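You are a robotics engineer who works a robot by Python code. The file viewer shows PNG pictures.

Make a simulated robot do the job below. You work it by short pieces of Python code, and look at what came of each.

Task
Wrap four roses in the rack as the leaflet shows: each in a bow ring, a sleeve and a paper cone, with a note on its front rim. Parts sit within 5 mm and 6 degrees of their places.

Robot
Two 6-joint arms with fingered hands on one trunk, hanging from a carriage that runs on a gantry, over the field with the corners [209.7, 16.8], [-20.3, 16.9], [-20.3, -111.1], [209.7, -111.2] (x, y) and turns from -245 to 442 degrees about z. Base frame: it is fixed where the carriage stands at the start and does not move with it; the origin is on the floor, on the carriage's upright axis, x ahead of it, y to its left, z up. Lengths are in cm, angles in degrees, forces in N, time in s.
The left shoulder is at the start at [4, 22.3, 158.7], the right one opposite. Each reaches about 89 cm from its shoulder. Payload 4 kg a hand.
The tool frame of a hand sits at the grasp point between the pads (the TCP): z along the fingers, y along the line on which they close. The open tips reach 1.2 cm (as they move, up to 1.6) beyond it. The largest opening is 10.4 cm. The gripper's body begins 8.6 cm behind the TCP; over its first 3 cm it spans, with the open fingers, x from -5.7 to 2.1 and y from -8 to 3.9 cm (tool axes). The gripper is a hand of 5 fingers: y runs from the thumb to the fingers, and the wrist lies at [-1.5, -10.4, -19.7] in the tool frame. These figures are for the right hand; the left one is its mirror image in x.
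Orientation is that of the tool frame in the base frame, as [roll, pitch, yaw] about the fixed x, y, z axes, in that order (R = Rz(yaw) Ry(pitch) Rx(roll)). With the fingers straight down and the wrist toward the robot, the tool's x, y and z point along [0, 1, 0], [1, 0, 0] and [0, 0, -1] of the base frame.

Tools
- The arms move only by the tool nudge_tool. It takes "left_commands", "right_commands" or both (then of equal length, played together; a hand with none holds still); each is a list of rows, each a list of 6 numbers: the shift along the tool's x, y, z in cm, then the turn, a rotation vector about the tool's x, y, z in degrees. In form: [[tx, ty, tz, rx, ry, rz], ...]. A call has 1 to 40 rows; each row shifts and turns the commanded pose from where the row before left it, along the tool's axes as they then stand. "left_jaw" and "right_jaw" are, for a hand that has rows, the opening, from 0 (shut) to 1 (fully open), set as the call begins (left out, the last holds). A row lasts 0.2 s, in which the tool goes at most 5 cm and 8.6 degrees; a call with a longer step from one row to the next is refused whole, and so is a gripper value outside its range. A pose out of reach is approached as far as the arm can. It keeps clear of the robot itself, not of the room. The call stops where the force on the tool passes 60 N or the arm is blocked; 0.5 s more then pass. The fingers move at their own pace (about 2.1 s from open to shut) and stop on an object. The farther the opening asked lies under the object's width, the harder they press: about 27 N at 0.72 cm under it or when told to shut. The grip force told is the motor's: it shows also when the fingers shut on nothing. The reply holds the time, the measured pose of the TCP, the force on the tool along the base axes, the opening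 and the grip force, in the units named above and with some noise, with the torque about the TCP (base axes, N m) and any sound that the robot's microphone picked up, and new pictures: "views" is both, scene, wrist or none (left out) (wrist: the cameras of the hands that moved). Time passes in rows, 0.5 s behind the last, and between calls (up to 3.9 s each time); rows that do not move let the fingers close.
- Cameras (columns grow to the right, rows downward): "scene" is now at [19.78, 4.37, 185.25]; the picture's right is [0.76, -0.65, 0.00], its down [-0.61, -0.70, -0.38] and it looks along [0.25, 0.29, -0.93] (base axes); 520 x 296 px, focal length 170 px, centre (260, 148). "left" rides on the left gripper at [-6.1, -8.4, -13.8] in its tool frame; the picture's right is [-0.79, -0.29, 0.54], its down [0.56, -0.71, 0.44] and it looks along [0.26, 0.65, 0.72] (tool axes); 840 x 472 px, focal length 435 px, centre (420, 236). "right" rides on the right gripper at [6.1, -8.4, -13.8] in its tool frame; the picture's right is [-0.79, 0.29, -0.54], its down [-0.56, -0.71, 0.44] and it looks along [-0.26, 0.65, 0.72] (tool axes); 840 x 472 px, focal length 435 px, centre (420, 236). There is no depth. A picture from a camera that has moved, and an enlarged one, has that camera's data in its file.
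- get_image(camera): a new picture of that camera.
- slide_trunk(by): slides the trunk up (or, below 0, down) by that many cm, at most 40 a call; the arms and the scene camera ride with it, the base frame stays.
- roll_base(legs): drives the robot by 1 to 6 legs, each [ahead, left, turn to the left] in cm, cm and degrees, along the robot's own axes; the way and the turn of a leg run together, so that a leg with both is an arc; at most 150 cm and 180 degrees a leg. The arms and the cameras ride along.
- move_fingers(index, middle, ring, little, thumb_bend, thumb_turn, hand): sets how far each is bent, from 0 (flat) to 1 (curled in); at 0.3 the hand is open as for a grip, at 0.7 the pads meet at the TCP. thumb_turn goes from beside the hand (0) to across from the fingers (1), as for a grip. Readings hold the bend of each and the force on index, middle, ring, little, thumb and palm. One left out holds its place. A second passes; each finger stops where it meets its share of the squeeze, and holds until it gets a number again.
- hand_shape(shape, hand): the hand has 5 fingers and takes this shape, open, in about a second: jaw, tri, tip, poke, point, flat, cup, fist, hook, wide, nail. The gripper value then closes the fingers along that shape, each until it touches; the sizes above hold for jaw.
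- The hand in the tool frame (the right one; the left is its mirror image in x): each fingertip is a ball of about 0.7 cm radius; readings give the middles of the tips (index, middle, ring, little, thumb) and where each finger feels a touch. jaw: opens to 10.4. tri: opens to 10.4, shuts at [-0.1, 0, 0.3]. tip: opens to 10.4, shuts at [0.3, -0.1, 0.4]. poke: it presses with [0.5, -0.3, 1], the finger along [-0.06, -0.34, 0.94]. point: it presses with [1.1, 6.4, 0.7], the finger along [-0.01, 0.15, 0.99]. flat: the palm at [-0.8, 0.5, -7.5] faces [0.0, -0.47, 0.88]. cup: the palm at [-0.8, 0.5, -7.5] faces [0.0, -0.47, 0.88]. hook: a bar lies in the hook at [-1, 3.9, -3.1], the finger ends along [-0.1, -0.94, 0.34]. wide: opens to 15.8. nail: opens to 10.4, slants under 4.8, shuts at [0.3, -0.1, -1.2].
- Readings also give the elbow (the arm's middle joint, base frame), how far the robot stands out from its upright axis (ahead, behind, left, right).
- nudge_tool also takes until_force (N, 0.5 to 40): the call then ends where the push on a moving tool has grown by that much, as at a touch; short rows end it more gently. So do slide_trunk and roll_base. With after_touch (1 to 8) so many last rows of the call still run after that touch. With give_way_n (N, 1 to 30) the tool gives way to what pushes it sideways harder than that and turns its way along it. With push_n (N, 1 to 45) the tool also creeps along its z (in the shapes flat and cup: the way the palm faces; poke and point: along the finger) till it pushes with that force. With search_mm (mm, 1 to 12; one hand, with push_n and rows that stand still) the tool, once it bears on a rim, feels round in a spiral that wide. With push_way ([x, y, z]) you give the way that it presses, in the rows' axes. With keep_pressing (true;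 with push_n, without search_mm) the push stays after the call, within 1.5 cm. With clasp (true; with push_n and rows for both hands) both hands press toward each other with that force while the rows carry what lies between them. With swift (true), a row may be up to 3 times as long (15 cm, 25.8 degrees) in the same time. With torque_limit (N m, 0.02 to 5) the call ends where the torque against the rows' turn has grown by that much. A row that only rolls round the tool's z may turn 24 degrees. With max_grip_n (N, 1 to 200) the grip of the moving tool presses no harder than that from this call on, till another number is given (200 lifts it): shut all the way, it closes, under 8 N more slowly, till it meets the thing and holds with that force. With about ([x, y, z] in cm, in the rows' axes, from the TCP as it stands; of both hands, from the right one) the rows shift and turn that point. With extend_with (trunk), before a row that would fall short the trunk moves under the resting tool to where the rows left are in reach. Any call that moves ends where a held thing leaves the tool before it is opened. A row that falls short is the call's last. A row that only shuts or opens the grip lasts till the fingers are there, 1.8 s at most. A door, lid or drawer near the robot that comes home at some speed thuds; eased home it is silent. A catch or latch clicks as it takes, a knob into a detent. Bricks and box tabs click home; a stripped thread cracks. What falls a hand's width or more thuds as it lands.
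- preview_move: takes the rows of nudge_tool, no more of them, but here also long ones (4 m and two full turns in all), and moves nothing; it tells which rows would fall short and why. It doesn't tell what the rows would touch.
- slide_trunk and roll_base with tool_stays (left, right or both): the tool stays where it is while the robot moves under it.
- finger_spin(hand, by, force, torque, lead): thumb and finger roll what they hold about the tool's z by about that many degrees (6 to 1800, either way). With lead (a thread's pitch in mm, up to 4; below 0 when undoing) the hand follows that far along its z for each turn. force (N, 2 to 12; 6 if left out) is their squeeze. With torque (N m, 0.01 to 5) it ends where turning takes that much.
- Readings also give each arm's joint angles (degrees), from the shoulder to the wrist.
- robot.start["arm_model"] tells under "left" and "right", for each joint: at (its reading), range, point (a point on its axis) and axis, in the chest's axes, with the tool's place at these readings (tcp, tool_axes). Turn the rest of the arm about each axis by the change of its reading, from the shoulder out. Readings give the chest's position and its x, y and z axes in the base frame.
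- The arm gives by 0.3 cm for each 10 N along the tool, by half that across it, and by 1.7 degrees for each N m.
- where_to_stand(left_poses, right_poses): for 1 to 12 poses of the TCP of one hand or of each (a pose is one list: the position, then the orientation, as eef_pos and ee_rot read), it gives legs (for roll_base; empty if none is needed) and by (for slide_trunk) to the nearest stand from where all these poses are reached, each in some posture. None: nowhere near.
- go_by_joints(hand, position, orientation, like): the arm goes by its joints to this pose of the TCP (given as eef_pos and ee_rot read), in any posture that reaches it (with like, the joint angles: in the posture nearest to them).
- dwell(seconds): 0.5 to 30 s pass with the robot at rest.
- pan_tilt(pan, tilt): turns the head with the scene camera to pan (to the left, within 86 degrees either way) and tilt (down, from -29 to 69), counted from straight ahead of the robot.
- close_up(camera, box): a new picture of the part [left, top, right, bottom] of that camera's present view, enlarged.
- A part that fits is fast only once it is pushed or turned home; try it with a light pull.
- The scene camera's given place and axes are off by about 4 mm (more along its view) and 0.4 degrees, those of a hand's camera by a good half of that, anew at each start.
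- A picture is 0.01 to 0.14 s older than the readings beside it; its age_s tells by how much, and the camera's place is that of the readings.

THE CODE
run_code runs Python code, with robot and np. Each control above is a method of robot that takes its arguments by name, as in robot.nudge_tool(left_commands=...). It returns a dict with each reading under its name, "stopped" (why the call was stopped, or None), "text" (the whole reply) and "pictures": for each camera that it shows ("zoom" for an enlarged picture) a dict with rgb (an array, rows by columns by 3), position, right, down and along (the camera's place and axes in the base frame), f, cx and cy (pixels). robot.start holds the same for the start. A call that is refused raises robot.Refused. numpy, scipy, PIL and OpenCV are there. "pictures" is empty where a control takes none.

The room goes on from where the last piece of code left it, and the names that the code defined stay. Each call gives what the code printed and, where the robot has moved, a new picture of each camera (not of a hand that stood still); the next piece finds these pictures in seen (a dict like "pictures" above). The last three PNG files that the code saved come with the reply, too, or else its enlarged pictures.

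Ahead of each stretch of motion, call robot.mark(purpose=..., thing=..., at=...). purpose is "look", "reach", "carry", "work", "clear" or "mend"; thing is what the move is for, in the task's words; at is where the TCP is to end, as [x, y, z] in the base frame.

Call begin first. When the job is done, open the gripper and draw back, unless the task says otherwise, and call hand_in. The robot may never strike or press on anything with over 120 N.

Request:
begin()

```text
The code runs in /workdir/runs/start0.
clock: 0.0
left_eef_pos: [47.53, 35.93, 117.86]
left_ee_rot: [179.9, -0.1, 90.0]
left_ft_force: [-0.1, 0.5, 0.5]
left_ft_torque: [-0.03, 0.05, 0.0]
left_width: 10.36
left_grip_force: 0.0
left_shape: jaw
left_bend: [0.3, 0.3, 0.3, 0.3, 0.3, 0.98]
left_finger forces: [0.0, 0.0, 0.0, 0.1, 0.0, 0.0]
left_fingertips: [[-1.07, 5.86, 0.3], [0.99, 5.89, 0.38], [3.06, 5.95, 0.01], [5.46, 5.42, -1.85], [0.03, -5.95, 0.17]]
left_joint angles: [0.3, 22.0, 0.0, 115.8, 18.0, -77.6, 9.6]
left_elbow: [7.26, 35.07, 126.89]
right_eef_pos: [60.83, -5.46, 97.97]
right_ee_rot: [179.8, 0.4, 89.8]
right_ft_force: [-1.0, 1.6, -0.3]
right_ft_torque: [-0.02, -0.02, 0.01]
right_width: 10.37
right_grip_force: 0.0
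right_shape: jaw
right_bend: [0.3, 0.3, 0.3, 0.3, 0.3, 0.98]
right_finger forces: [0.0, 0.1, 0.1, 0.0, 0.0, 0.0]
right_fingertips: [[1.09, 5.78, 0.31], [-1.02, 5.89, 0.43], [-3.08, 5.96, -0.01], [-5.56, 5.52, -1.75], [0.02, -5.9, 0.21]]
right_joint angles: [28.7, -9.2, 0.0, 43.9, 163.9, 36.6, -168.3]
right_elbow: [22.9, -16.86, 130.55]
trunk travel left (down, up): [-76.0, 4.0]
robot x, y, heading: [0.41, 0.27, -0.2]
stands out: [68.5, 9.4, 42.1, 28.7]
chest position: [-0.0, 0.07, 158.72]
chest axes: [[1.0, 0.0, 0.0], [0.0, 1.0, 0.0], [0.0, 0.0, 1.0]]
head pan, tilt: [49.2, 67.7]
at 0 s; pictures: scene, right, left
```

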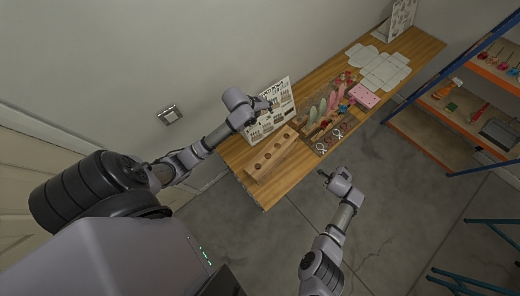

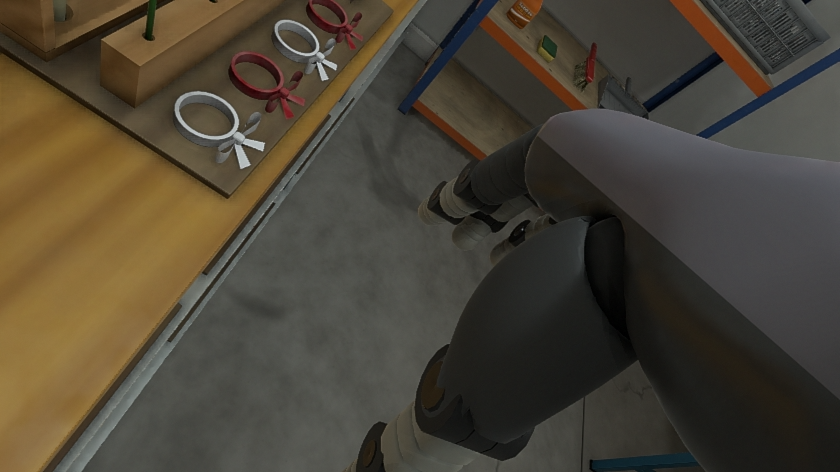

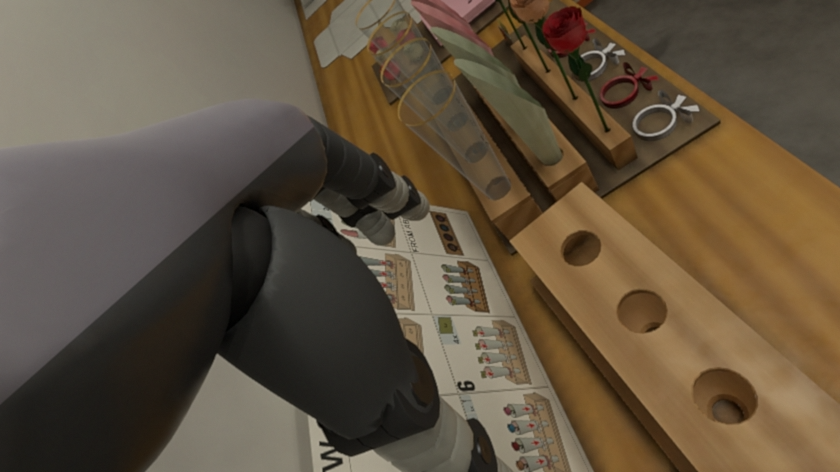

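```python
import numpy as np, json
from PIL import Image
print(robot.start.keys())
print(robot.start['arm_model'])
for k,v in robot.start['pictures'].items():
    print(k, {a:(b if a!='rgb' else b.shape) for a,b in v.items()})
r=robot.close_up(camera='scene', box=[230,65,320,155])
Image.fromarray(r['pictures']['zoom']['rgb']).save('a.png')
print(r['pictures']['zoom']['rgb'].shape)
r=robot.close_up(camera='scene', box=[290,60,390,165])
Image.fromarray(r['pictures']['zoom']['rgb']).save('b.png')
r=robot.close_up(camera='scene', box=[210,0,460,220])
Image.fromarray(r['pictures']['zoom']['rgb']).save('c.png')
```

```text
dict_keys(['stopped', 'text', 'clock', 'left_eef_pos', 'left_ee_rot', 'left_ft_force', 'left_ft_torque', 'left_width', 'left_grip_force', 'left_shape', 'left_bend', 'left_finger forces', 'left_fingertips', 'left_joint angles', 'left_elbow', 'right_eef_pos', 'right_ee_rot', 'right_ft_force', 'right_ft_torque', 'right_width', 'right_grip_force', 'right_shape', 'right_bend', 'right_finger forces', 'right_fingertips', 'right_joint angles', 'right_elbow', 'trunk travel left (down, up)', 'robot x, y, heading', 'stands out', 'chest position', 'chest axes', 'head pan, tilt', 'pictures', 'arm_model'])
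{'left': {'at': [0.34, 22.05, 0.0, 115.76, 17.95, -77.61, 9.62], 'range': [[-66.0, 170.0], [-23.0, 147.0], [0.0, 0.0], [2.0, 144.0], [-164.0, 164.0], [-115.0, 115.0], [-172.0, 172.0]], 'point': [[4.0, 15.23, 0.0], [4.0, 22.3, 0.0], [4.06, 26.17, -9.57], [7.22, 35.22, -31.88], [17.43, 34.63, -30.36], [37.13, 37.37, -21.16], [40.44, 37.37, -25.55]], 'axis': [[0.0, -1.0, 0.0], [1.0, 0.0, 0.006], [0.0, 0.0, 0.0], [0.0023, -0.9269, -0.3754], [-0.8982, 0.1631, -0.4082], [-0.1334, -0.986, -0.1006], [-0.6018, -0.0001, 0.7986]], 'slides': [False, False, False, False, False, False, False], 'tcp': [47.57, 35.87, -40.88], 'tool_axes': [[-0.0001, 1.0, 0.0], [1.0, 0.0001, 0.0], [0.0, 0.0, -1.0]]}, 'right': {'at': [28.73, -9.15, 0.0, 43.94, 163.86, 36.57, -168.28], 'range': [[-66.0, 170.0], [-23.0, 147.0], [0.0, 0.0], [2.0, 144.0], [-164.0, 164.0], [-115.0, 115.0], [-172.0, 172.0]], 'point': [[4.0, -15.24, 0.0], [4.0, -22.3, 0.0], [8.9, -20.66, -8.94], [22.98, -16.83, -28.34], [31.46, -15.36, -34.07], [50.43, -6.83, -40.96], [53.75, -6.88, -45.35]], 'axis': [[0.0, -1.0, 0.0], [-0.8769, 0.0, -0.4806], [0.0, 0.0, 0.0], [0.0764, -0.9873, -0.1395], [0.9502, 0.1145, -0.2899], [-0.1574, 0.979, -0.1292], [0.6028, -0.0084, -0.7978]], 'slides': [False, False, False, False, False, False, False], 'tcp': [60.91, -5.52, -60.69], 'tool_axes': [[0.0048, 1.0, -0.0069], [1.0, -0.0048, 0.0013], [0.0012, -0.0069, -1.0]]}}
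scene {'position': array([ 19.78,   4.37, 185.25]), 'right': array([ 0.7565, -0.654 ,  0.    ]), 'down': array([-0.6051, -0.6999, -0.3795]), 'along': array([ 0.2482,  0.2871, -0.9252]), 'f': 170.0, 'cx': 260.0, 'cy': 148.0, 'age_s': 0.019, 'rgb': (296, 520, 3)}
right {'position': array([ 52.52,   0.77, 111.78]), 'right': array([ 0.2845, -0.7861,  0.5488]), 'down': array([-0.708 , -0.5583, -0.4326]), 'along': array([ 0.6464, -0.2655, -0.7153]), 'f': 435.4, 'cx': 420.0, 'cy': 236.0, 'age_s': 0.044, 'rgb': (472, 840, 3)}
left {'position': array([ 39.11,  29.8 , 131.67]), 'right': array([-0.2892, -0.7884, -0.543 ]), 'down': array([-0.7057,  0.5588, -0.4355]), 'along': array([ 0.6468,  0.2572, -0.718 ]), 'f': 435.4, 'cx': 420.0, 'cy': 236.0, 'age_s': 0.029, 'rgb': (472, 840, 3)}
(296, 520, 3)
at 0 s; pictures: a.png, b.png, c.png
```

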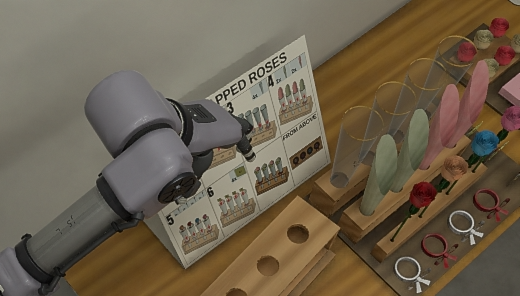

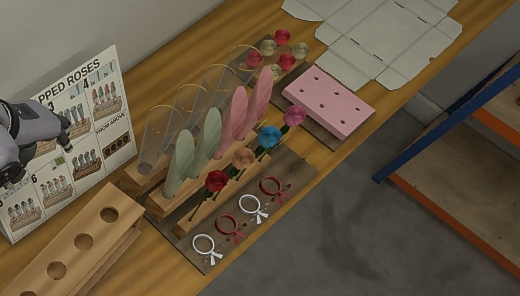

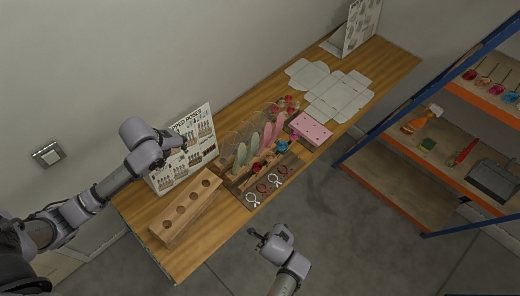

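```python
def zoom(cam, box, name=None, scale=2):
    r=robot.close_up(camera=cam, box=box)
    p=r['pictures']['zoom']
    if name:
        im=Image.fromarray(p['rgb']); im=im.resize((im.width*scale,im.height*scale),Image.LANCZOS); im.save(name)
    return p
p=zoom('scene',[230,72,316,121],'a.png')
print({a:(b if a!='rgb' else b.shape) for a,b in p.items()})
p=zoom('scene',[230,105,316,154],'b.png')
p=zoom('left',[290,190,590,472],'c.png',1)
print({a:(b if a!='rgb' else b.shape) for a,b in p.items()})
```

```text
{'position': array([ 19.78,   4.37, 185.25]), 'right': array([ 0.7565, -0.654 ,  0.    ]), 'down': array([-0.6051, -0.6999, -0.3795]), 'along': array([ 0.2482,  0.2871, -0.9252]), 'f': 1026.8, 'cx': 181.5, 'cy': 459.1, 'age_s': 0.019, 'rgb': (296, 520, 3)}
{'position': array([ 39.11,  29.8 , 131.67]), 'right': array([-0.2892, -0.7884, -0.543 ]), 'down': array([-0.7057,  0.5588, -0.4355]), 'along': array([ 0.6468,  0.2572, -0.718 ]), 'f': 728.7, 'cx': 386.5, 'cy': 77.0, 'age_s': 0.029, 'rgb': (472, 840, 3)}
at 0 s; pictures: a.png, b.png, c.png
```

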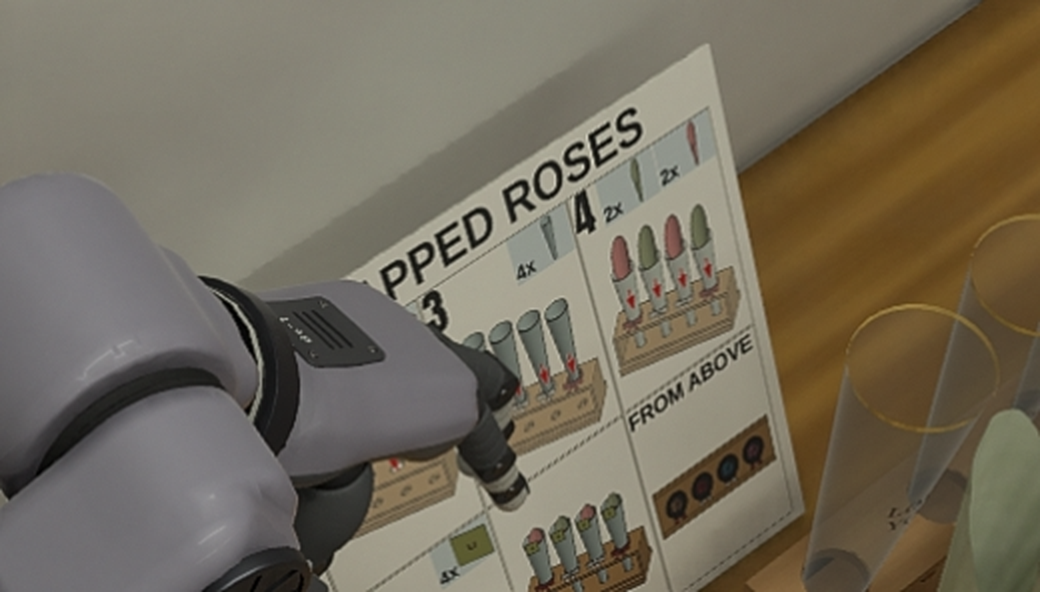

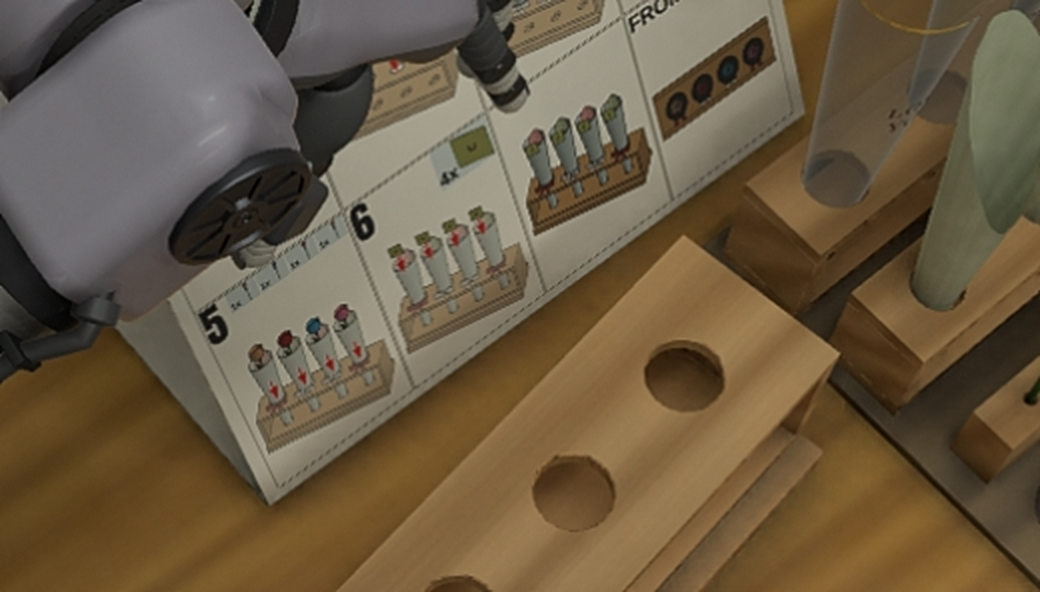

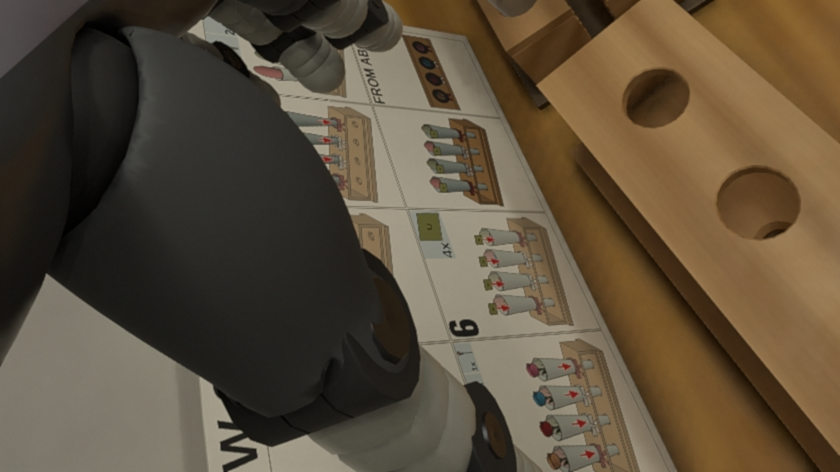

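```python
p=zoom('scene',[295,110,365,160],'a.png')
p=zoom('scene',[315,68,390,118],'b.png')
p=zoom('left',[340,0,740,225],'c.png',1)
```

```text
at 0 s; pictures: a.png, b.png, c.png
```

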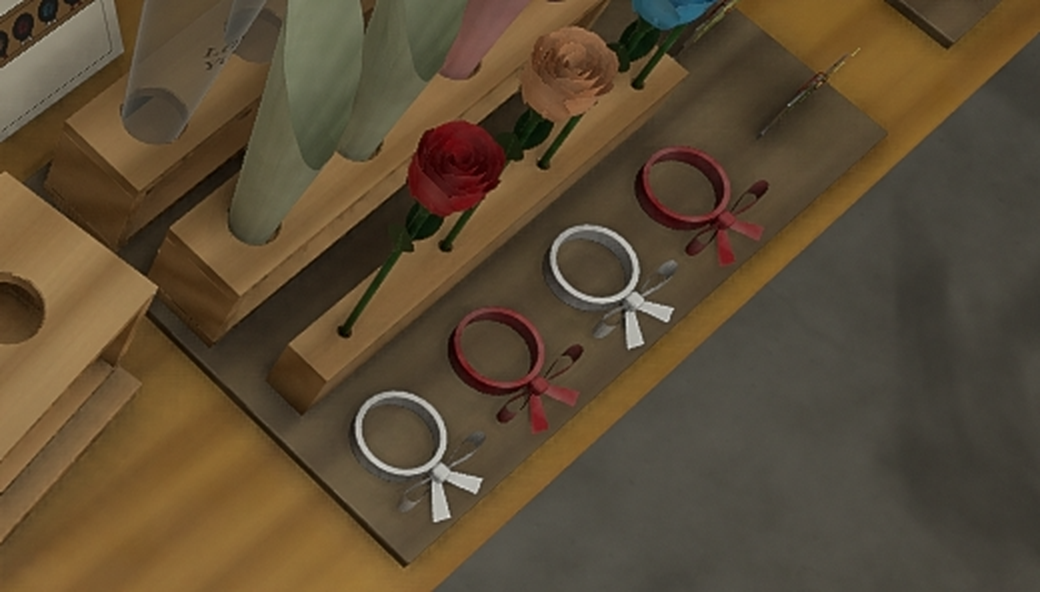

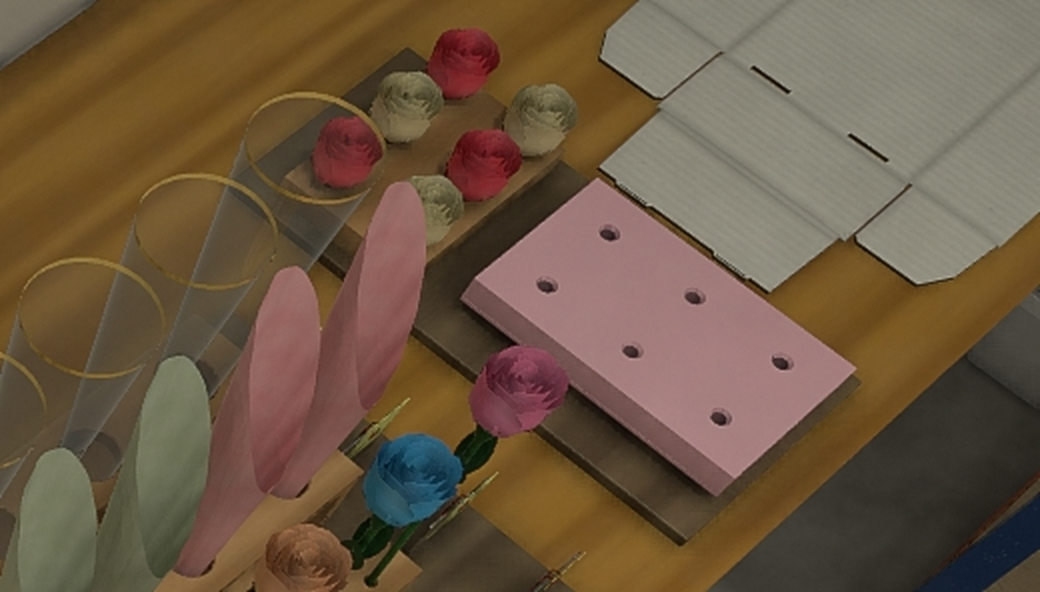

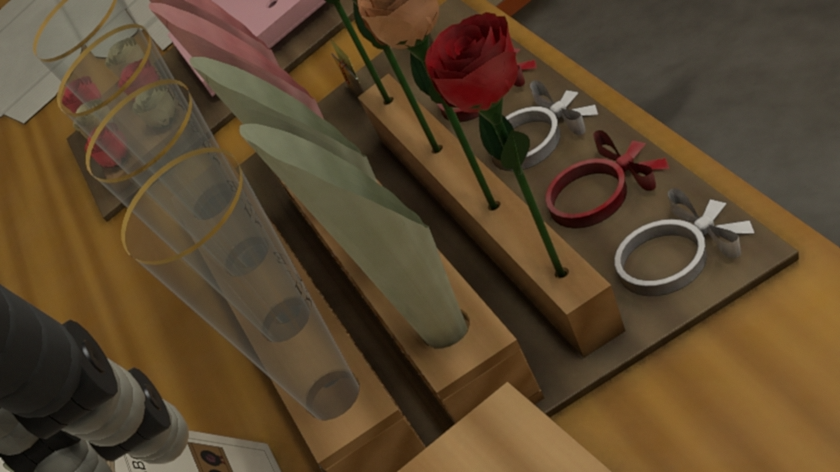

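```python
import cv2
from scipy.spatial.transform import Rotation as Rot
P={}
def zoom(cam, box, name=None, scale=2):
    r=robot.close_up(camera=cam, box=box)
    p=dict(r['pictures']['zoom'])
    return keep(p,name,scale)
def keep(p,name,scale=1):
    p=dict(p)
    if scale!=1:
        im=Image.fromarray(p['rgb']); im=im.resize((im.width*scale,im.height*scale),Image.LANCZOS)
        p['rgb']=np.array(im); p['f']*=scale; p['cx']*=scale; p['cy']*=scale
    if name:
        Image.fromarray(p['rgb']).save(name+'.png'); P[name]=p
    return p
def ray(p,u,v):
    if isinstance(p,str): p=P[p]
    d=np.array(p['along'])+np.array(p['right'])*(u-p['cx'])/p['f']+np.array(p['down'])*(v-p['cy'])/p['f']
    return np.array(p['position'],float), d/np.linalg.norm(d)
def tri(*obs):
    A=np.zeros((3,3));b=np.zeros(3);rs=[]
    for p,u,v in obs:
        o,d=ray(p,u,v);M=np.eye(3)-np.outer(d,d);A+=M;b+=M@o;rs.append((o,M))
    x=np.linalg.solve(A,b)
    return np.round(x,2),[round(float(np.linalg.norm(M@(x-o))),2) for o,M in rs]
def onz(p,u,v,z):
    o,d=ray(p,u,v);return np.round(o+d*(z-o[2])/d[2],2)
def proj(p,X):
    if isinstance(p,str): p=P[p]
    d=np.array(X,float)-p['position'];w=d@p['along']
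    return np.stack([p['cx']+p['f']*(d@p['right'])/w, p['cy']+p['f']*(d@p['down'])/w],-1)
zoom('scene',[295,110,365,160],'s0a');zoom('left',[340,0,740,225],'l0a',1);zoom('scene',[230,105,316,154],'s0b')
keep(robot.start['pictures']['left'],None); P['l0']=robot.start['pictures']['left'];P['r0']=robot.start['pictures']['right'];P['s0']=robot.start['pictures']['scene']
print('tray corner',tri(('s0a',405,564),('l0a',798,256),('r0',228,196)))
print('rose1 hole',tri(('s0a',345,333),('l0a',561,272),('r0',149,37)))
print('rose2 hole',tri(('s0a',446,246),('l0a',493,205)))
print('ring1 knot',tri(('s0a',441,473),('l0a',704,223),('r0',238,138)))
print('rose1 head',tri(('s0a',457,160),('l0a',472,45)))
print('hole4',tri(('s0b',684,376),('l0',581,248)))
print('hole3',tri(('s0b',574,493),('l0',642,311)))
print('rackcorner',tri(('s0b',684,236),('l0',511,238)))
print('rackcorner',tri(('s0b',839,354),('l0',582,183)))
print('leaflet corner',tri(('s0b',803,113),('l0',467,211)))
```

```text
tray corner (array([74.44,  5.88, 77.44]), [0.34, 0.27, 0.15])
rose1 hole (array([79.78, 17.25, 82.4 ]), [0.33, 0.23, 0.12])
rose2 hole (array([88.07, 17.22, 82.76]), [0.29, 0.29])
ring1 knot (array([79.42,  8.22, 78.75]), [0.33, 0.21, 0.13])
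rose1 head (array([ 79.51,  17.51, 101.29]), [0.39, 0.39])
hole4 (array([62.83, 29.05, 89.88]), [0.32, 0.32])
hole3 (array([53.88, 27.92, 90.53]), [0.23, 0.23])
rackcorner (array([68.42, 34.74, 90.29]), [0.36, 0.36])
rackcorner (array([70.2 , 24.82, 89.08]), [0.35, 0.35])
leaflet corner (array([86.58, 40.17, 77.67]), [0.37, 0.37])
at 0 s; pictures: s0a.png, l0a.png, s0b.png
```

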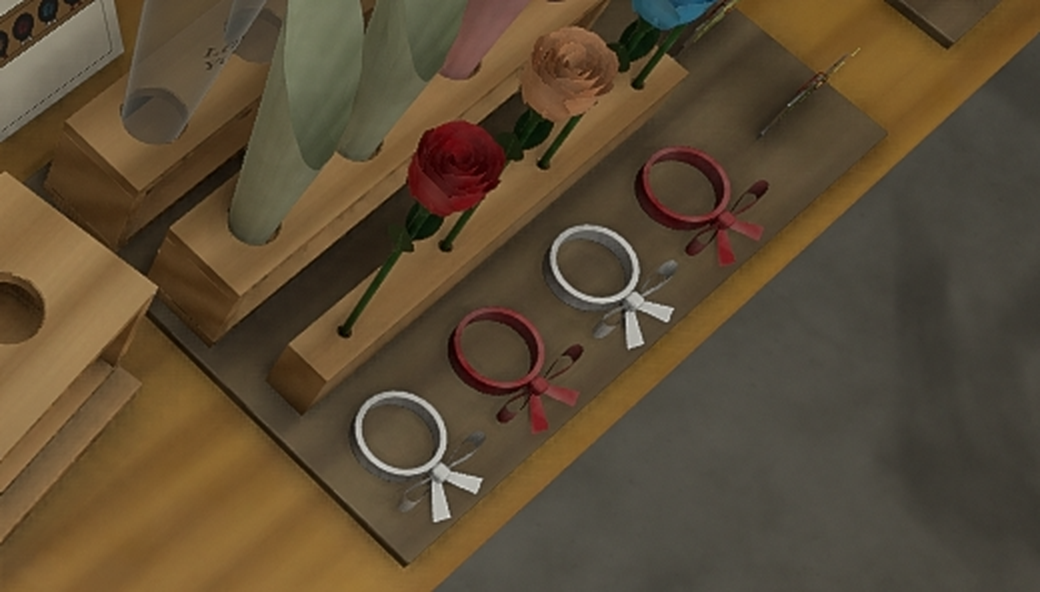

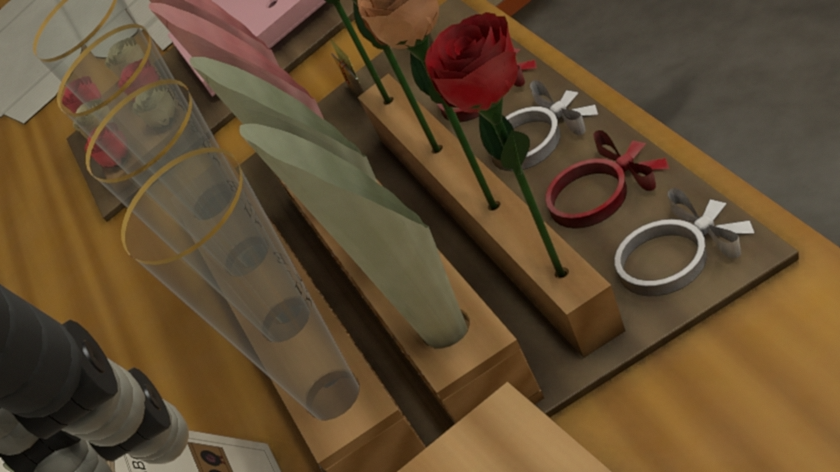

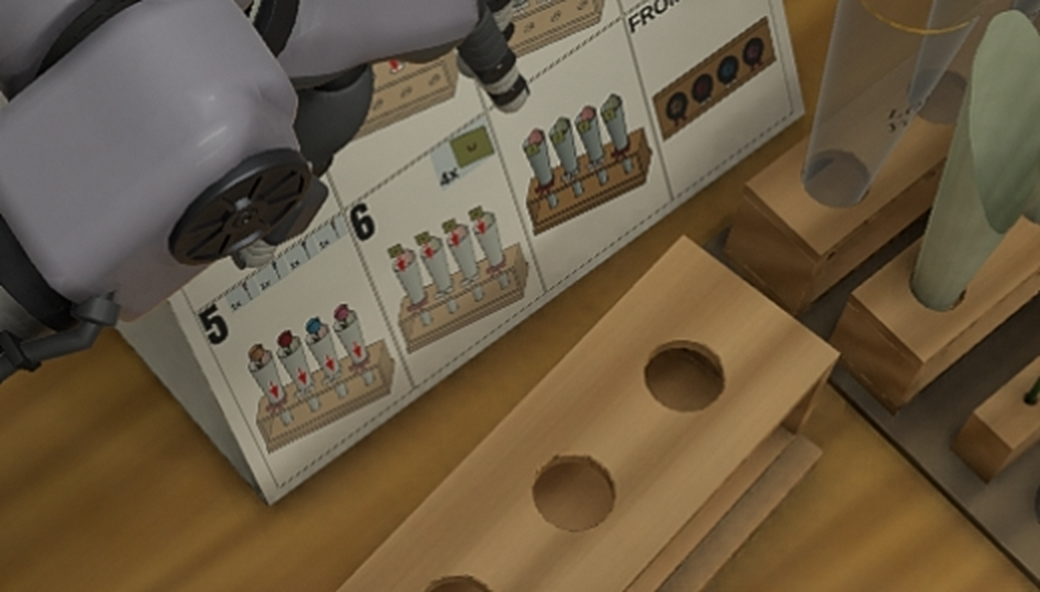

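```python
zoom('scene',[210,0,460,220],'s0c')
zoom('scene',[215,110,315,215],'s0d')
zoom('scene',[295,72,375,135],'s0e')
AM=robot.start['arm_model']
def T_of(pos,rpy):
    T=np.eye(4);T[:3,:3]=Rot.from_euler('xyz',rpy,degrees=True).as_matrix();T[:3,3]=pos;return T
def rpy_of(T): return Rot.from_matrix(T[:3,:3]).as_euler('xyz',degrees=True)
def fk(side,q,full=False):
    m=AM[side];T=np.eye(4);pts=[];axs=[]
    for i in range(7):
        p=np.array(m['point'][i]);a=np.array(m['axis'][i])
        pts.append(T[:3,:3]@p+T[:3,3]);axs.append(T[:3,:3]@a)
        if i==2: continue
        a=a/np.linalg.norm(a)
        R=Rot.from_rotvec(a*np.radians(q[i]-m['at'][i])).as_matrix()
        E=np.eye(4);E[:3,:3]=R;E[:3,3]=p-R@p
        T=T@E
    T0=np.eye(4);T0[:3,:3]=Rot.from_matrix(np.array(m['tool_axes']).T).as_matrix();T0[:3,3]=m['tcp']
    if full: return T@T0,np.array(pts),np.array(axs)
    return T@T0
for s in ['left','right']:
    T,pts,axs=fk(s,[0]*7,True);print(s);print(np.round(T,2));print(np.round(pts,2));print(np.round(axs,2))
```

```text
left
[[ -0.     0.8   -0.6    0.47]
 [  1.     0.    -0.    27.05]
 [ -0.    -0.6   -0.8  -87.34]
 [  0.     0.     0.     1.  ]]
[[  4.    15.23   0.  ]
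 [  4.    22.3    0.  ]
 [  4.    22.29 -10.32]
 [  7.03  22.3  -34.42]
 [  4.01  22.3  -44.3 ]
 [  4.    28.55 -65.31]
 [  4.01  28.55 -70.8 ]]
[[ 0. -1.  0.]
 [ 1.  0.  0.]
 [ 0.  0.  0.]
 [ 0. -1.  0.]
 [-0.  0.  1.]
 [ 0. -1.  0.]
 [-0.  0.  1.]]
right
[[  0.     0.8   -0.6    0.45]
 [  1.    -0.     0.   -27.05]
 [  0.    -0.6   -0.8  -87.35]
 [  0.     0.     0.     1.  ]]
[[  4.   -15.24   0.  ]
 [  4.   -22.3    0.  ]
 [  4.   -22.3  -10.33]
 [  7.02 -22.3  -34.41]
 [  4.   -22.3  -44.3 ]
 [  3.99 -28.55 -65.3 ]
 [  3.99 -28.55 -70.8 ]]
[[ 0. -1.  0.]
 [-1.  0.  0.]
 [ 0.  0.  0.]
 [-0. -1. -0.]
 [-0.  0. -1.]
 [-0. -1. -0.]
 [-0.  0. -1.]]
at 0 s; pictures: s0c.png, s0d.png, s0e.png
```

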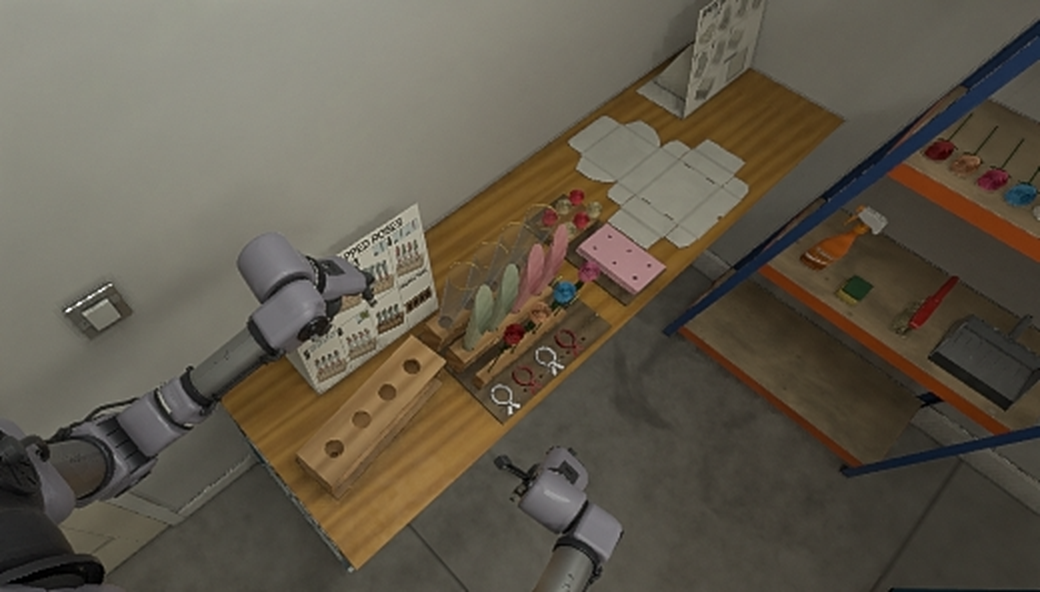

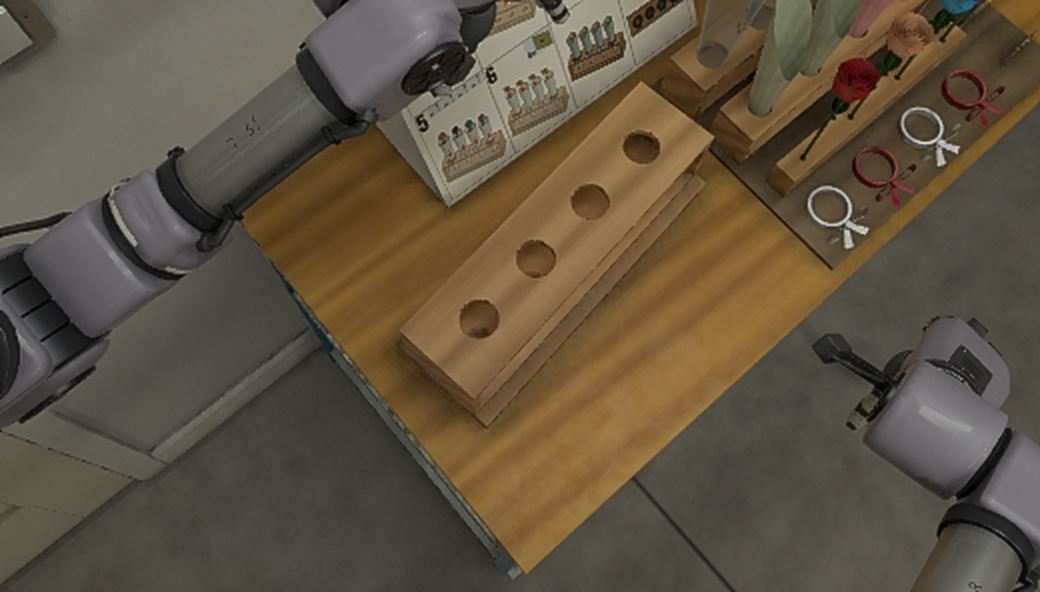

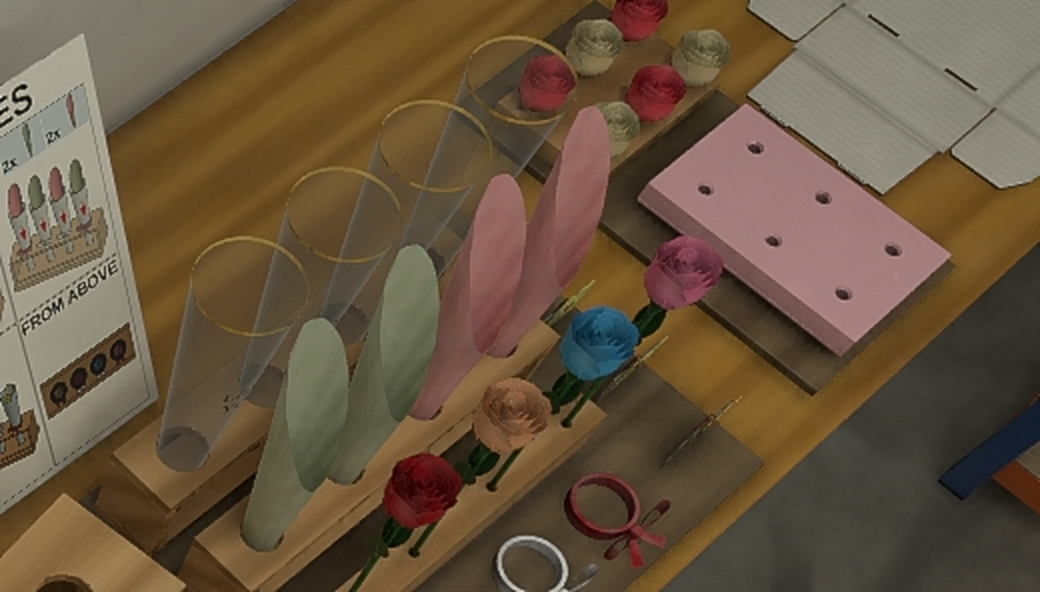

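```python
for n,u,v in [('FL',355,570),('BL',222,401),('FR',843,120),('BR',750,68)]: print(n,onz('s0c',u,v,77))
print('wall floor',onz('s0c',255,466,0),onz('s0c',178,522,0))
print('shelf foot',onz('s0c',668,333,0),onz('s0c',843,472,0))
for u,v in [(479,318),(535,259),(590,202),(641,146)]: print('hole',onz('s0d',u,v,90))
for u,v in [(400,332),(476,399),(713,134),(643,82)]: print('rack',onz('s0d',u,v,90))
print('leaf bl',onz('s0d',448,207,77))
print('sleeve1 top',tri(('s0e',248,285),('l0a',182,207)))
print('sleeve2 top',tri(('s0e',344,213),('l0a',139,130)))
print('sleeve3 top',tri(('s0e',434,145),('l0a',105,70)))
print('sleeve1 hole',tri(('s0e',183,448),('l0a',333,395)))
print('cone1 tip',tri(('s0e',322,319),('l0a',241,128)))
print('cone2 tip',tri(('s0e',420,245),('l0a',192,60)))
print('cone1 low',tri(('s0e',308,492),('l0a',428,228)))
print('leaflet top', tri(('s0e',82,35),('l0',300,205)))
print('note', onz('s0e',662,465,77.5), onz('s0e',762,463,77.5))
o,d=ray('s0e',82,35)
for x in [84,85,86,87]: print(o+d*(x-o[0])/d[0])
```

```text
FL [24.35  4.71 77.  ]
BL [25.46 57.13 77.  ]
FR [245.44   3.46  77.  ]
BR [246.25  38.73  77.  ]
wall floor [23.04 62.03  0.  ] [-13.41  63.82   0.  ]
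shelf foot [206.13 -12.97   0.  ] [204.17 -97.88   0.  ]
hole [36.79 26.06 90.  ]
hole [45.44 27.09 90.  ]
hole [54.29 28.07 90.  ]
hole [63.16 29.3  90.  ]
rack [29.71 30.22 90.  ]
rack [31.14 19.91 90.  ]
rack [70.25 25.13 90.  ]
rack [69.   34.98 90.  ]
leaf bl [45.39 42.19 77.  ]
sleeve1 top (array([ 80.4 ,  33.42, 103.85]), [0.41, 0.41])
sleeve2 top (array([ 89.01,  33.26, 103.91]), [0.39, 0.39])
sleeve3 top (array([ 97.52,  33.16, 103.86]), [0.38, 0.38])
sleeve1 hole (array([80.01, 33.34, 85.42]), [0.44, 0.44])
cone1 tip (array([ 81.52,  28.63, 104.5 ]), [0.31, 0.31])
cone2 tip (array([ 90.5 ,  28.49, 104.23]), [0.29, 0.29])
cone1 low (array([78.89, 23.31, 93.6 ]), [0.34, 0.34])
leaflet top (array([97.5 , 62.66, 91.31]), [0.17, 0.17])
note [112.31  10.54  77.5 ] [118.35   5.55  77.5 ]
[ 84.          52.69462874 107.62086984]
[ 85.          53.4471144  106.41206993]
[ 86.          54.19960005 105.20327002]
[ 87.          54.95208571 103.99447011]
at 0 s; pictures: none, as the robot has not moved
```

```python
IDX=[0,1,3,4,5,6]
LO=np.array([r[0] for r in AM['right']['range']]);HI=np.array([r[1] for r in AM['right']['range']])
ZERO={s:fk(s,[0]*7,True) for s in ['left','right']}
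def _rot(a,t):
    K=np.array([[0,-a[2],a[1]],[a[2],0,-a[0]],[-a[1],a[0],0]]);return np.eye(3)+np.sin(t)*K+(1-np.cos(t))*K@K
def fk2(side,q):
    T0,p0,a0=ZERO[side];R=np.eye(3);t=np.zeros(3);pts=np.zeros((7,3));axs=np.zeros((7,3))
    for i in range(7):
        pts[i]=R@p0[i]+t;axs[i]=R@a0[i]
        if i==2: continue
        Ri=_rot(a0[i]/np.linalg.norm(a0[i]),np.radians(q[i]));t=t+R@(p0[i]-Ri@p0[i]);R=R@Ri
    T=np.eye(4);T[:3,:3]=R@T0[:3,:3];T[:3,3]=R@T0[:3,3]+t
    return T,pts,axs
def logR(R):
    c=np.clip((np.trace(R)-1)/2,-1,1);th=np.arccos(c);v=np.array([R[2,1]-R[1,2],R[0,2]-R[2,0],R[1,0]-R[0,1]])
    if th<1e-6: return v/2
    if th>3.1: return Rot.from_matrix(R).as_rotvec()
    return v*th/(2*np.sin(th))
def ik(side,Tc,q0,it=40,lim=True):
    q=np.array(q0,float)
    for k in range(it):
        T,pts,axs=fk2(side,q)
        e=np.r_[Tc[:3,3]-T[:3,3],25*logR(Tc[:3,:3]@T[:3,:3].T)]
        if np.linalg.norm(e)<0.01: break
        J=np.vstack([np.cross(axs[IDX],T[:3,3]-pts[IDX]).T,25*axs[IDX].T])
        dq=np.linalg.solve(J.T@J+1.0*np.eye(6),J.T@e)
        m=np.abs(dq).max()
        if m>0.4: dq*=0.4/m
        q[IDX]+=np.degrees(dq)
        if lim: q=np.clip(q,LO,HI)
    return q,np.linalg.norm(e)
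def chestT(x,y,h,z):
    return T_of([x,y,z],[0,0,h])
def Rtool(yaw,pitch=0,roll=0):
    # yaw: direction of tool y in plan; pitch: about tool x (+: fingers point more toward tool y); roll: about tool y (+: tool z toward tool x)
    y=np.array([np.cos(np.radians(yaw)),np.sin(np.radians(yaw)),0]);z=np.array([0,0,-1.]);x=np.cross(y,z)
    R=np.column_stack([x,y,z])
    return R@Rot.from_euler('y',roll,degrees=True).as_matrix()@Rot.from_euler('x',-pitch,degrees=True).as_matrix()
def TT(pos,R):
    T=np.eye(4);T[:3,:3]=R;T[:3,3]=pos;return T
def margin(q):
    return min((q-LO)[IDX].min(),(HI-q)[IDX].min(),q[3]-22,abs(q[5])-12)
def evalstand(side,st,poses,q0=(10,15,0,80,0,-50,0)):
    Ci=np.linalg.inv(chestT(*st));ms=[];qs=[]
    for T in poses:
        q,e=ik(side,Ci@T,q0,25,False);qs.append(q)
        ms.append(margin(q) if e<0.1 else -30-e)
    return min(ms),np.round(qs)
from scipy.optimize import minimize
def beststand(side,poses,starts):
    out=[]
    for s0 in starts:
        f=lambda s:-evalstand(side,s,poses)[0]+max(0,s[3]-162)*3+max(0,s[1]+5)*3
        r=minimize(f,s0,method='Nelder-Mead',options=dict(maxfev=160,initial_simplex=np.vstack([s0,np.array(s0)+np.diag([8,8,15,-8])])))
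        out.append((round(-r.fun,1),np.round(r.x).tolist()))
    return sorted(out,reverse=True)
import time;t=time.time()
def ringposes(yaw,roll):
    return [TT([88,11.5,78.5],Rtool(yaw,0,roll)),TT([79.5,11.5,78.5],Rtool(yaw,0,roll)),TT([105,11.5,78.5],Rtool(yaw,0,roll)),TT([37,26,91],Rtool(yaw+7,0,roll)),TT([63,29,91],Rtool(yaw+7,0,roll))]
print('R i',beststand('right',ringposes(20,10),[[20,-20,80,140],[40,-15,110,140]]))
print('R ii',beststand('right',ringposes(165,-25),[[50,-20,90,140],[70,-25,130,140]]))
print('L i',beststand('left',ringposes(160,-10),[[115,-20,95,140],[100,-25,70,140]]))
print('L ii',beststand('left',ringposes(15,25),[[90,-20,90,140],[70,-25,60,140]]))
print(time.time()-t)
```

```text
R i [(np.float64(22.5), [44.0, -49.0, 125.0, 130.0]), (np.float64(22.2), [46.0, -48.0, 127.0, 132.0])]
R ii [(np.float64(17.6), [56.0, -50.0, 118.0, 131.0]), (np.float64(15.3), [59.0, -46.0, 120.0, 138.0])]
L i [(np.float64(20.0), [95.0, -46.0, 42.0, 138.0]), (np.float64(2.1), [118.0, -5.0, 75.0, 150.0])]
L ii [(np.float64(9.2), [88.0, -42.0, 56.0, 139.0]), (np.float64(-2.8), [97.0, -13.0, 70.0, 153.0])]
45.57493877410889
at 0 s; pictures: none, as the robot has not moved
```

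```python
t=time.time()
def sleeveposes(p=0):
    return [TT([80,37,102.5],Rtool(90,p)),TT([106,37,102.5],Rtool(90,p)),TT([106,37,118],Rtool(90,p)),TT([36.5,29.5,102.5],Rtool(97,p)),TT([36.5,29.5,118],Rtool(97,p))]
def coneposes(p=0):
    return [TT([106,28,103],Rtool(90,p)),TT([106,28,118],Rtool(90,p)),TT([36.5,29.5,108],Rtool(97,p)),TT([36.5,29.5,132],Rtool(97,p)),TT([63,32,132],Rtool(97,p))]
def noteposes(p=0):
    return [TT([115,10,81],Rtool(90,p)),TT([115,33,81],Rtool(90,p)),TT([37,22,104],Rtool(97,p)),TT([37,22,112],Rtool(97,p))]
print('sleeve',beststand('right',sleeveposes(),[[45,-20,105,150]]))
print('cone',beststand('right',coneposes(),[[45,-20,105,150]]))
print('note',beststand('right',noteposes(),[[50,-15,105,140]]))
print(time.time()-t)
```

```text
sleeve [(np.float64(14.0), [58.0, -43.0, 126.0, 142.0])]
cone [(np.float64(10.0), [56.0, -46.0, 117.0, 142.0])]
note [(np.float64(-31.3), [48.0, -20.0, 112.0, 131.0])]
20.344772338867188
at 0 s; pictures: none, as the robot has not moved
```

```python
st=[50,-44,122,136]
print(evalstand('right',st,[TT([92,-8,102],Rtool(25))]+ringposes(25,5)))
print(evalstand('right',[58,-43,126,142],sleeveposes()))
Ci=np.linalg.inv(chestT(*st));Trel=Ci@TT([92,-8,102],Rtool(25))
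qready,e=ik('right',Trel,[10,40,0,80,0,-50,0]);print(qready,e)
Tready=chestT(0,0.07,0,158.72)@Trel;print(Tready[:3,3],rpy_of(Tready))
q0=np.array(robot.start['right_joint angles'])
for s in np.linspace(0,1,11):
    T,pts,_=fk2('right',q0+(qready-q0)*s);print(np.round(T[:3,3]+[0,0,158.72]),np.round(pts[5]+[0,0,158.72]))
```

```text
(np.float64(-40.53224580758048), array([[ -67.,   43.,    0.,  148.,  -13., -114.,  129.],
       [ -22.,   37.,    0.,   87.,   -2.,  -69.,  112.],
       [ -14.,   25.,    0.,   88.,  -13.,  -78.,  107.],
       [ -32.,   52.,    0.,   68.,   13.,  -44.,  114.],
       [  52.,  -10.,    0.,   22.,  -44.,  -80.,  110.],
       [  27.,   14.,    0.,   67.,  -24.,  -86.,   86.]]))
(np.float64(-30.38979535994982), array([[ 16.,  45.,   0.,  76.,  26., -63.,  29.],
       [ 21.,  63.,   0.,  36.,  65., -47., -14.],
       [-11.,  91.,   0.,  57.,  95., -45.,   3.],
       [ 45.,  -7.,   0.,  50., -26., -65.,  37.],
       [ 54.,  -8.,   0.,  64., -24., -86.,  29.]]))
[ -57.14747495   50.17446516    0.          142.50090948    0.41799101
 -115.          142.40835621] 11.077635231200485
[  8.27312236 -54.62511355 124.72      ] [180.   0.  -7.]
[61. -5. 98.] [ 50.  -7. 118.]
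[ 63. -15.  98.] [ 46. -14. 113.]
[ 62. -20. 100.] [ 42. -21. 110.]
[ 58. -22. 103.] [ 37. -27. 109.]
[ 50. -22. 103.] [ 32. -33. 110.]
[ 40. -22. 102.] [ 28. -38. 113.]
[ 31. -25. 102.] [ 24. -41. 116.]
[ 22. -30. 102.] [ 22. -42. 121.]
[ 16. -36. 105.] [ 19. -41. 126.]
[ 13. -43. 110.] [ 17. -38. 132.]
[ 12. -48. 119.] [ 15. -35. 137.]
at 0 s; pictures: none, as the robot has not moved
```

```python
def ik(side,Tc,q0,it=60,lim=True):
    q=np.array(q0,float)
    for k in range(it):
        T,pts,axs=fk2(side,q)
        e=np.r_[Tc[:3,3]-T[:3,3],25*logR(Tc[:3,:3]@T[:3,:3].T)]
        n=np.linalg.norm(e)
        if n<0.01: break
        J=np.vstack([np.cross(axs[IDX],T[:3,3]-pts[IDX]).T,25*axs[IDX].T])
        dq=np.linalg.solve(J.T@J+(0.01+0.3*n)*np.eye(6),J.T@e)
        m=np.abs(dq).max()
        if m>0.4: dq*=0.4/m
        q[IDX]+=np.degrees(dq)
        if lim: q=np.clip(q,LO,HI)
    return q,n
st=[50,-42,120,139]
print(evalstand('right',st,[TT([95,-4,92],Rtool(25))]+ringposes(25,5)))
for st2 in ([50,-42,120,139],[55,-40,122,142],[55,-36,122,146]):
    print(st2);print(evalstand('right',st2,sleeveposes()));print(evalstand('right',st2,coneposes()));print(evalstand('right',st2,noteposes()))
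Ci=np.linalg.inv(chestT(*st));Trel=Ci@TT([95,-4,92],Rtool(25))
qready,e=ik('right',Trel,[10,40,0,80,0,-50,0]);print(qready,e)
Tready=chestT(0,0.07,0,158.72)@Trel;print(Tready[:3,3],rpy_of(Tready))
```

```text
(np.float64(-36.44836374231718), array([[-78.,  76.,   0., 124.,   8., -73., 162.],
       [-19.,  31.,   0.,  82.,  -8., -66., 110.],
       [-13.,  21.,   0.,  83., -18., -73., 107.],
       [-25.,  46.,   0.,  63.,   7., -43., 110.],
       [ 53., -13.,   0.,  15., -47., -76., 115.],
       [ 25.,  10.,   0.,  65., -27., -82.,  88.]]))
[50, -42, 120, 139]
(np.float64(-35.9138913805068), array([[ 21.,  47.,   0.,  74.,  31., -64.,  20.],
       [ 38.,  59.,   0.,  30.,  59., -56., -28.],
       [-64., 118.,   0.,  24., 181., -47., -42.],
       [ 40.,  -8.,   0.,  66., -23., -73.,  27.],
       [ 52.,  -9.,   0.,  75., -22., -92.,  21.]]))
(np.float64(-36.535541179810735), array([[ -54.,  102.,    0.,   52.,  164.,  -23.,  -40.],
       [   8.,   84.,    0.,   60.,   83.,  -61.,   -1.],
       [  43.,   -8.,    0.,   71.,  -22.,  -81.,   24.],
       [  69.,   -8.,    0.,   70.,  -21., -104.,   18.],
       [  57.,   29.,    0.,   93.,   15., -115.,   14.]]))
(np.float64(-46.552054975443085), array([[-19.,  50.,   0.,  17., -27.,  39.,  89.],
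       [ 27.,  52.,   0.,  10.,  89., -36., -56.],
       [ 30., -15.,   0.,  86., -29., -81.,  22.],
       [ 37., -16.,   0.,  90., -30., -92.,  18.]]))
[55, -40, 122, 142]
(np.float64(-31.33577338718543), array([[ 14.,  44.,   0.,  81.,  26., -64.,  29.],
       [ 19.,  63.,   0.,  42.,  66., -47., -13.],
       [-11.,  91.,   0.,  61.,  93., -44.,   4.],
       [ 39., -11.,   0.,  60., -28., -68.,  33.],
       [ 49., -13.,   0.,  72., -27., -89.,  25.]]))
(np.float64(-42.88164871340561), array([[ -43.,   81.,    0.,   50.,  -39.,   23.,  141.],
       [  -2.,   83.,    0.,   75.,   75.,  -57.,   19.],
       [  42.,  -12.,    0.,   66.,  -27.,  -76.,   29.],
       [  65.,  -12.,    0.,   70.,  -26., -102.,   22.],
       [  52.,   25.,    0.,  100.,   10., -117.,   18.]]))
(np.float64(-40.48152197345933), array([[-18.,  47.,   0.,  15., -21.,  36.,  79.],
       [ 17.,  52.,   0.,  19.,  93., -26., -51.],
       [ 28., -19.,   0.,  80., -35., -76.,  28.],
       [ 34., -20.,   0.,  86., -35., -87.,  23.]]))
[55, -36, 122, 146]
(np.float64(-34.971156547071125), array([[  3.,  44.,   0.,  87.,  24., -59.,  35.],
       [ -5.,  67.,   0.,  55.,  75., -36.,  -2.],
       [-35., 100.,   0.,  65., 110., -28.,   7.],
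       [ 32., -14.,   0.,  65., -32., -66.,  34.],
       [ 41., -17.,   0.,  79., -31., -87.,  24.]]))
(np.float64(-49.13989671821585), array([[ -53.,   79.,    0.,   58.,  -17.,   14.,  122.],
       [ -16.,   82.,    0.,   85.,   72.,  -47.,   28.],
       [  34.,  -15.,    0.,   72.,  -31.,  -74.,   30.],
       [  56.,  -17.,    0.,   80.,  -31., -103.,   20.],
       [  41.,   26.,    0.,  112.,   13., -118.,   23.]]))
(np.float64(-40.07168181153794), array([[-12.,  41.,   0.,   2., -19.,  42.,  70.],
       [ 12.,  50.,   0.,  19., 100., -23., -56.],
       [ 21., -22.,   0.,  82., -39., -71.,  29.],
       [ 26., -25.,   0.,  90., -40., -82.,  23.]]))
[-66.          84.1258746    0.         125.07092671   7.85818395
 -72.13400316 172.        ] 10.012654584240101
[ 10.40896534 -57.90114317 111.72      ] [180.   0.  -5.]
at 0 s; pictures: none, as the robot has not moved
```

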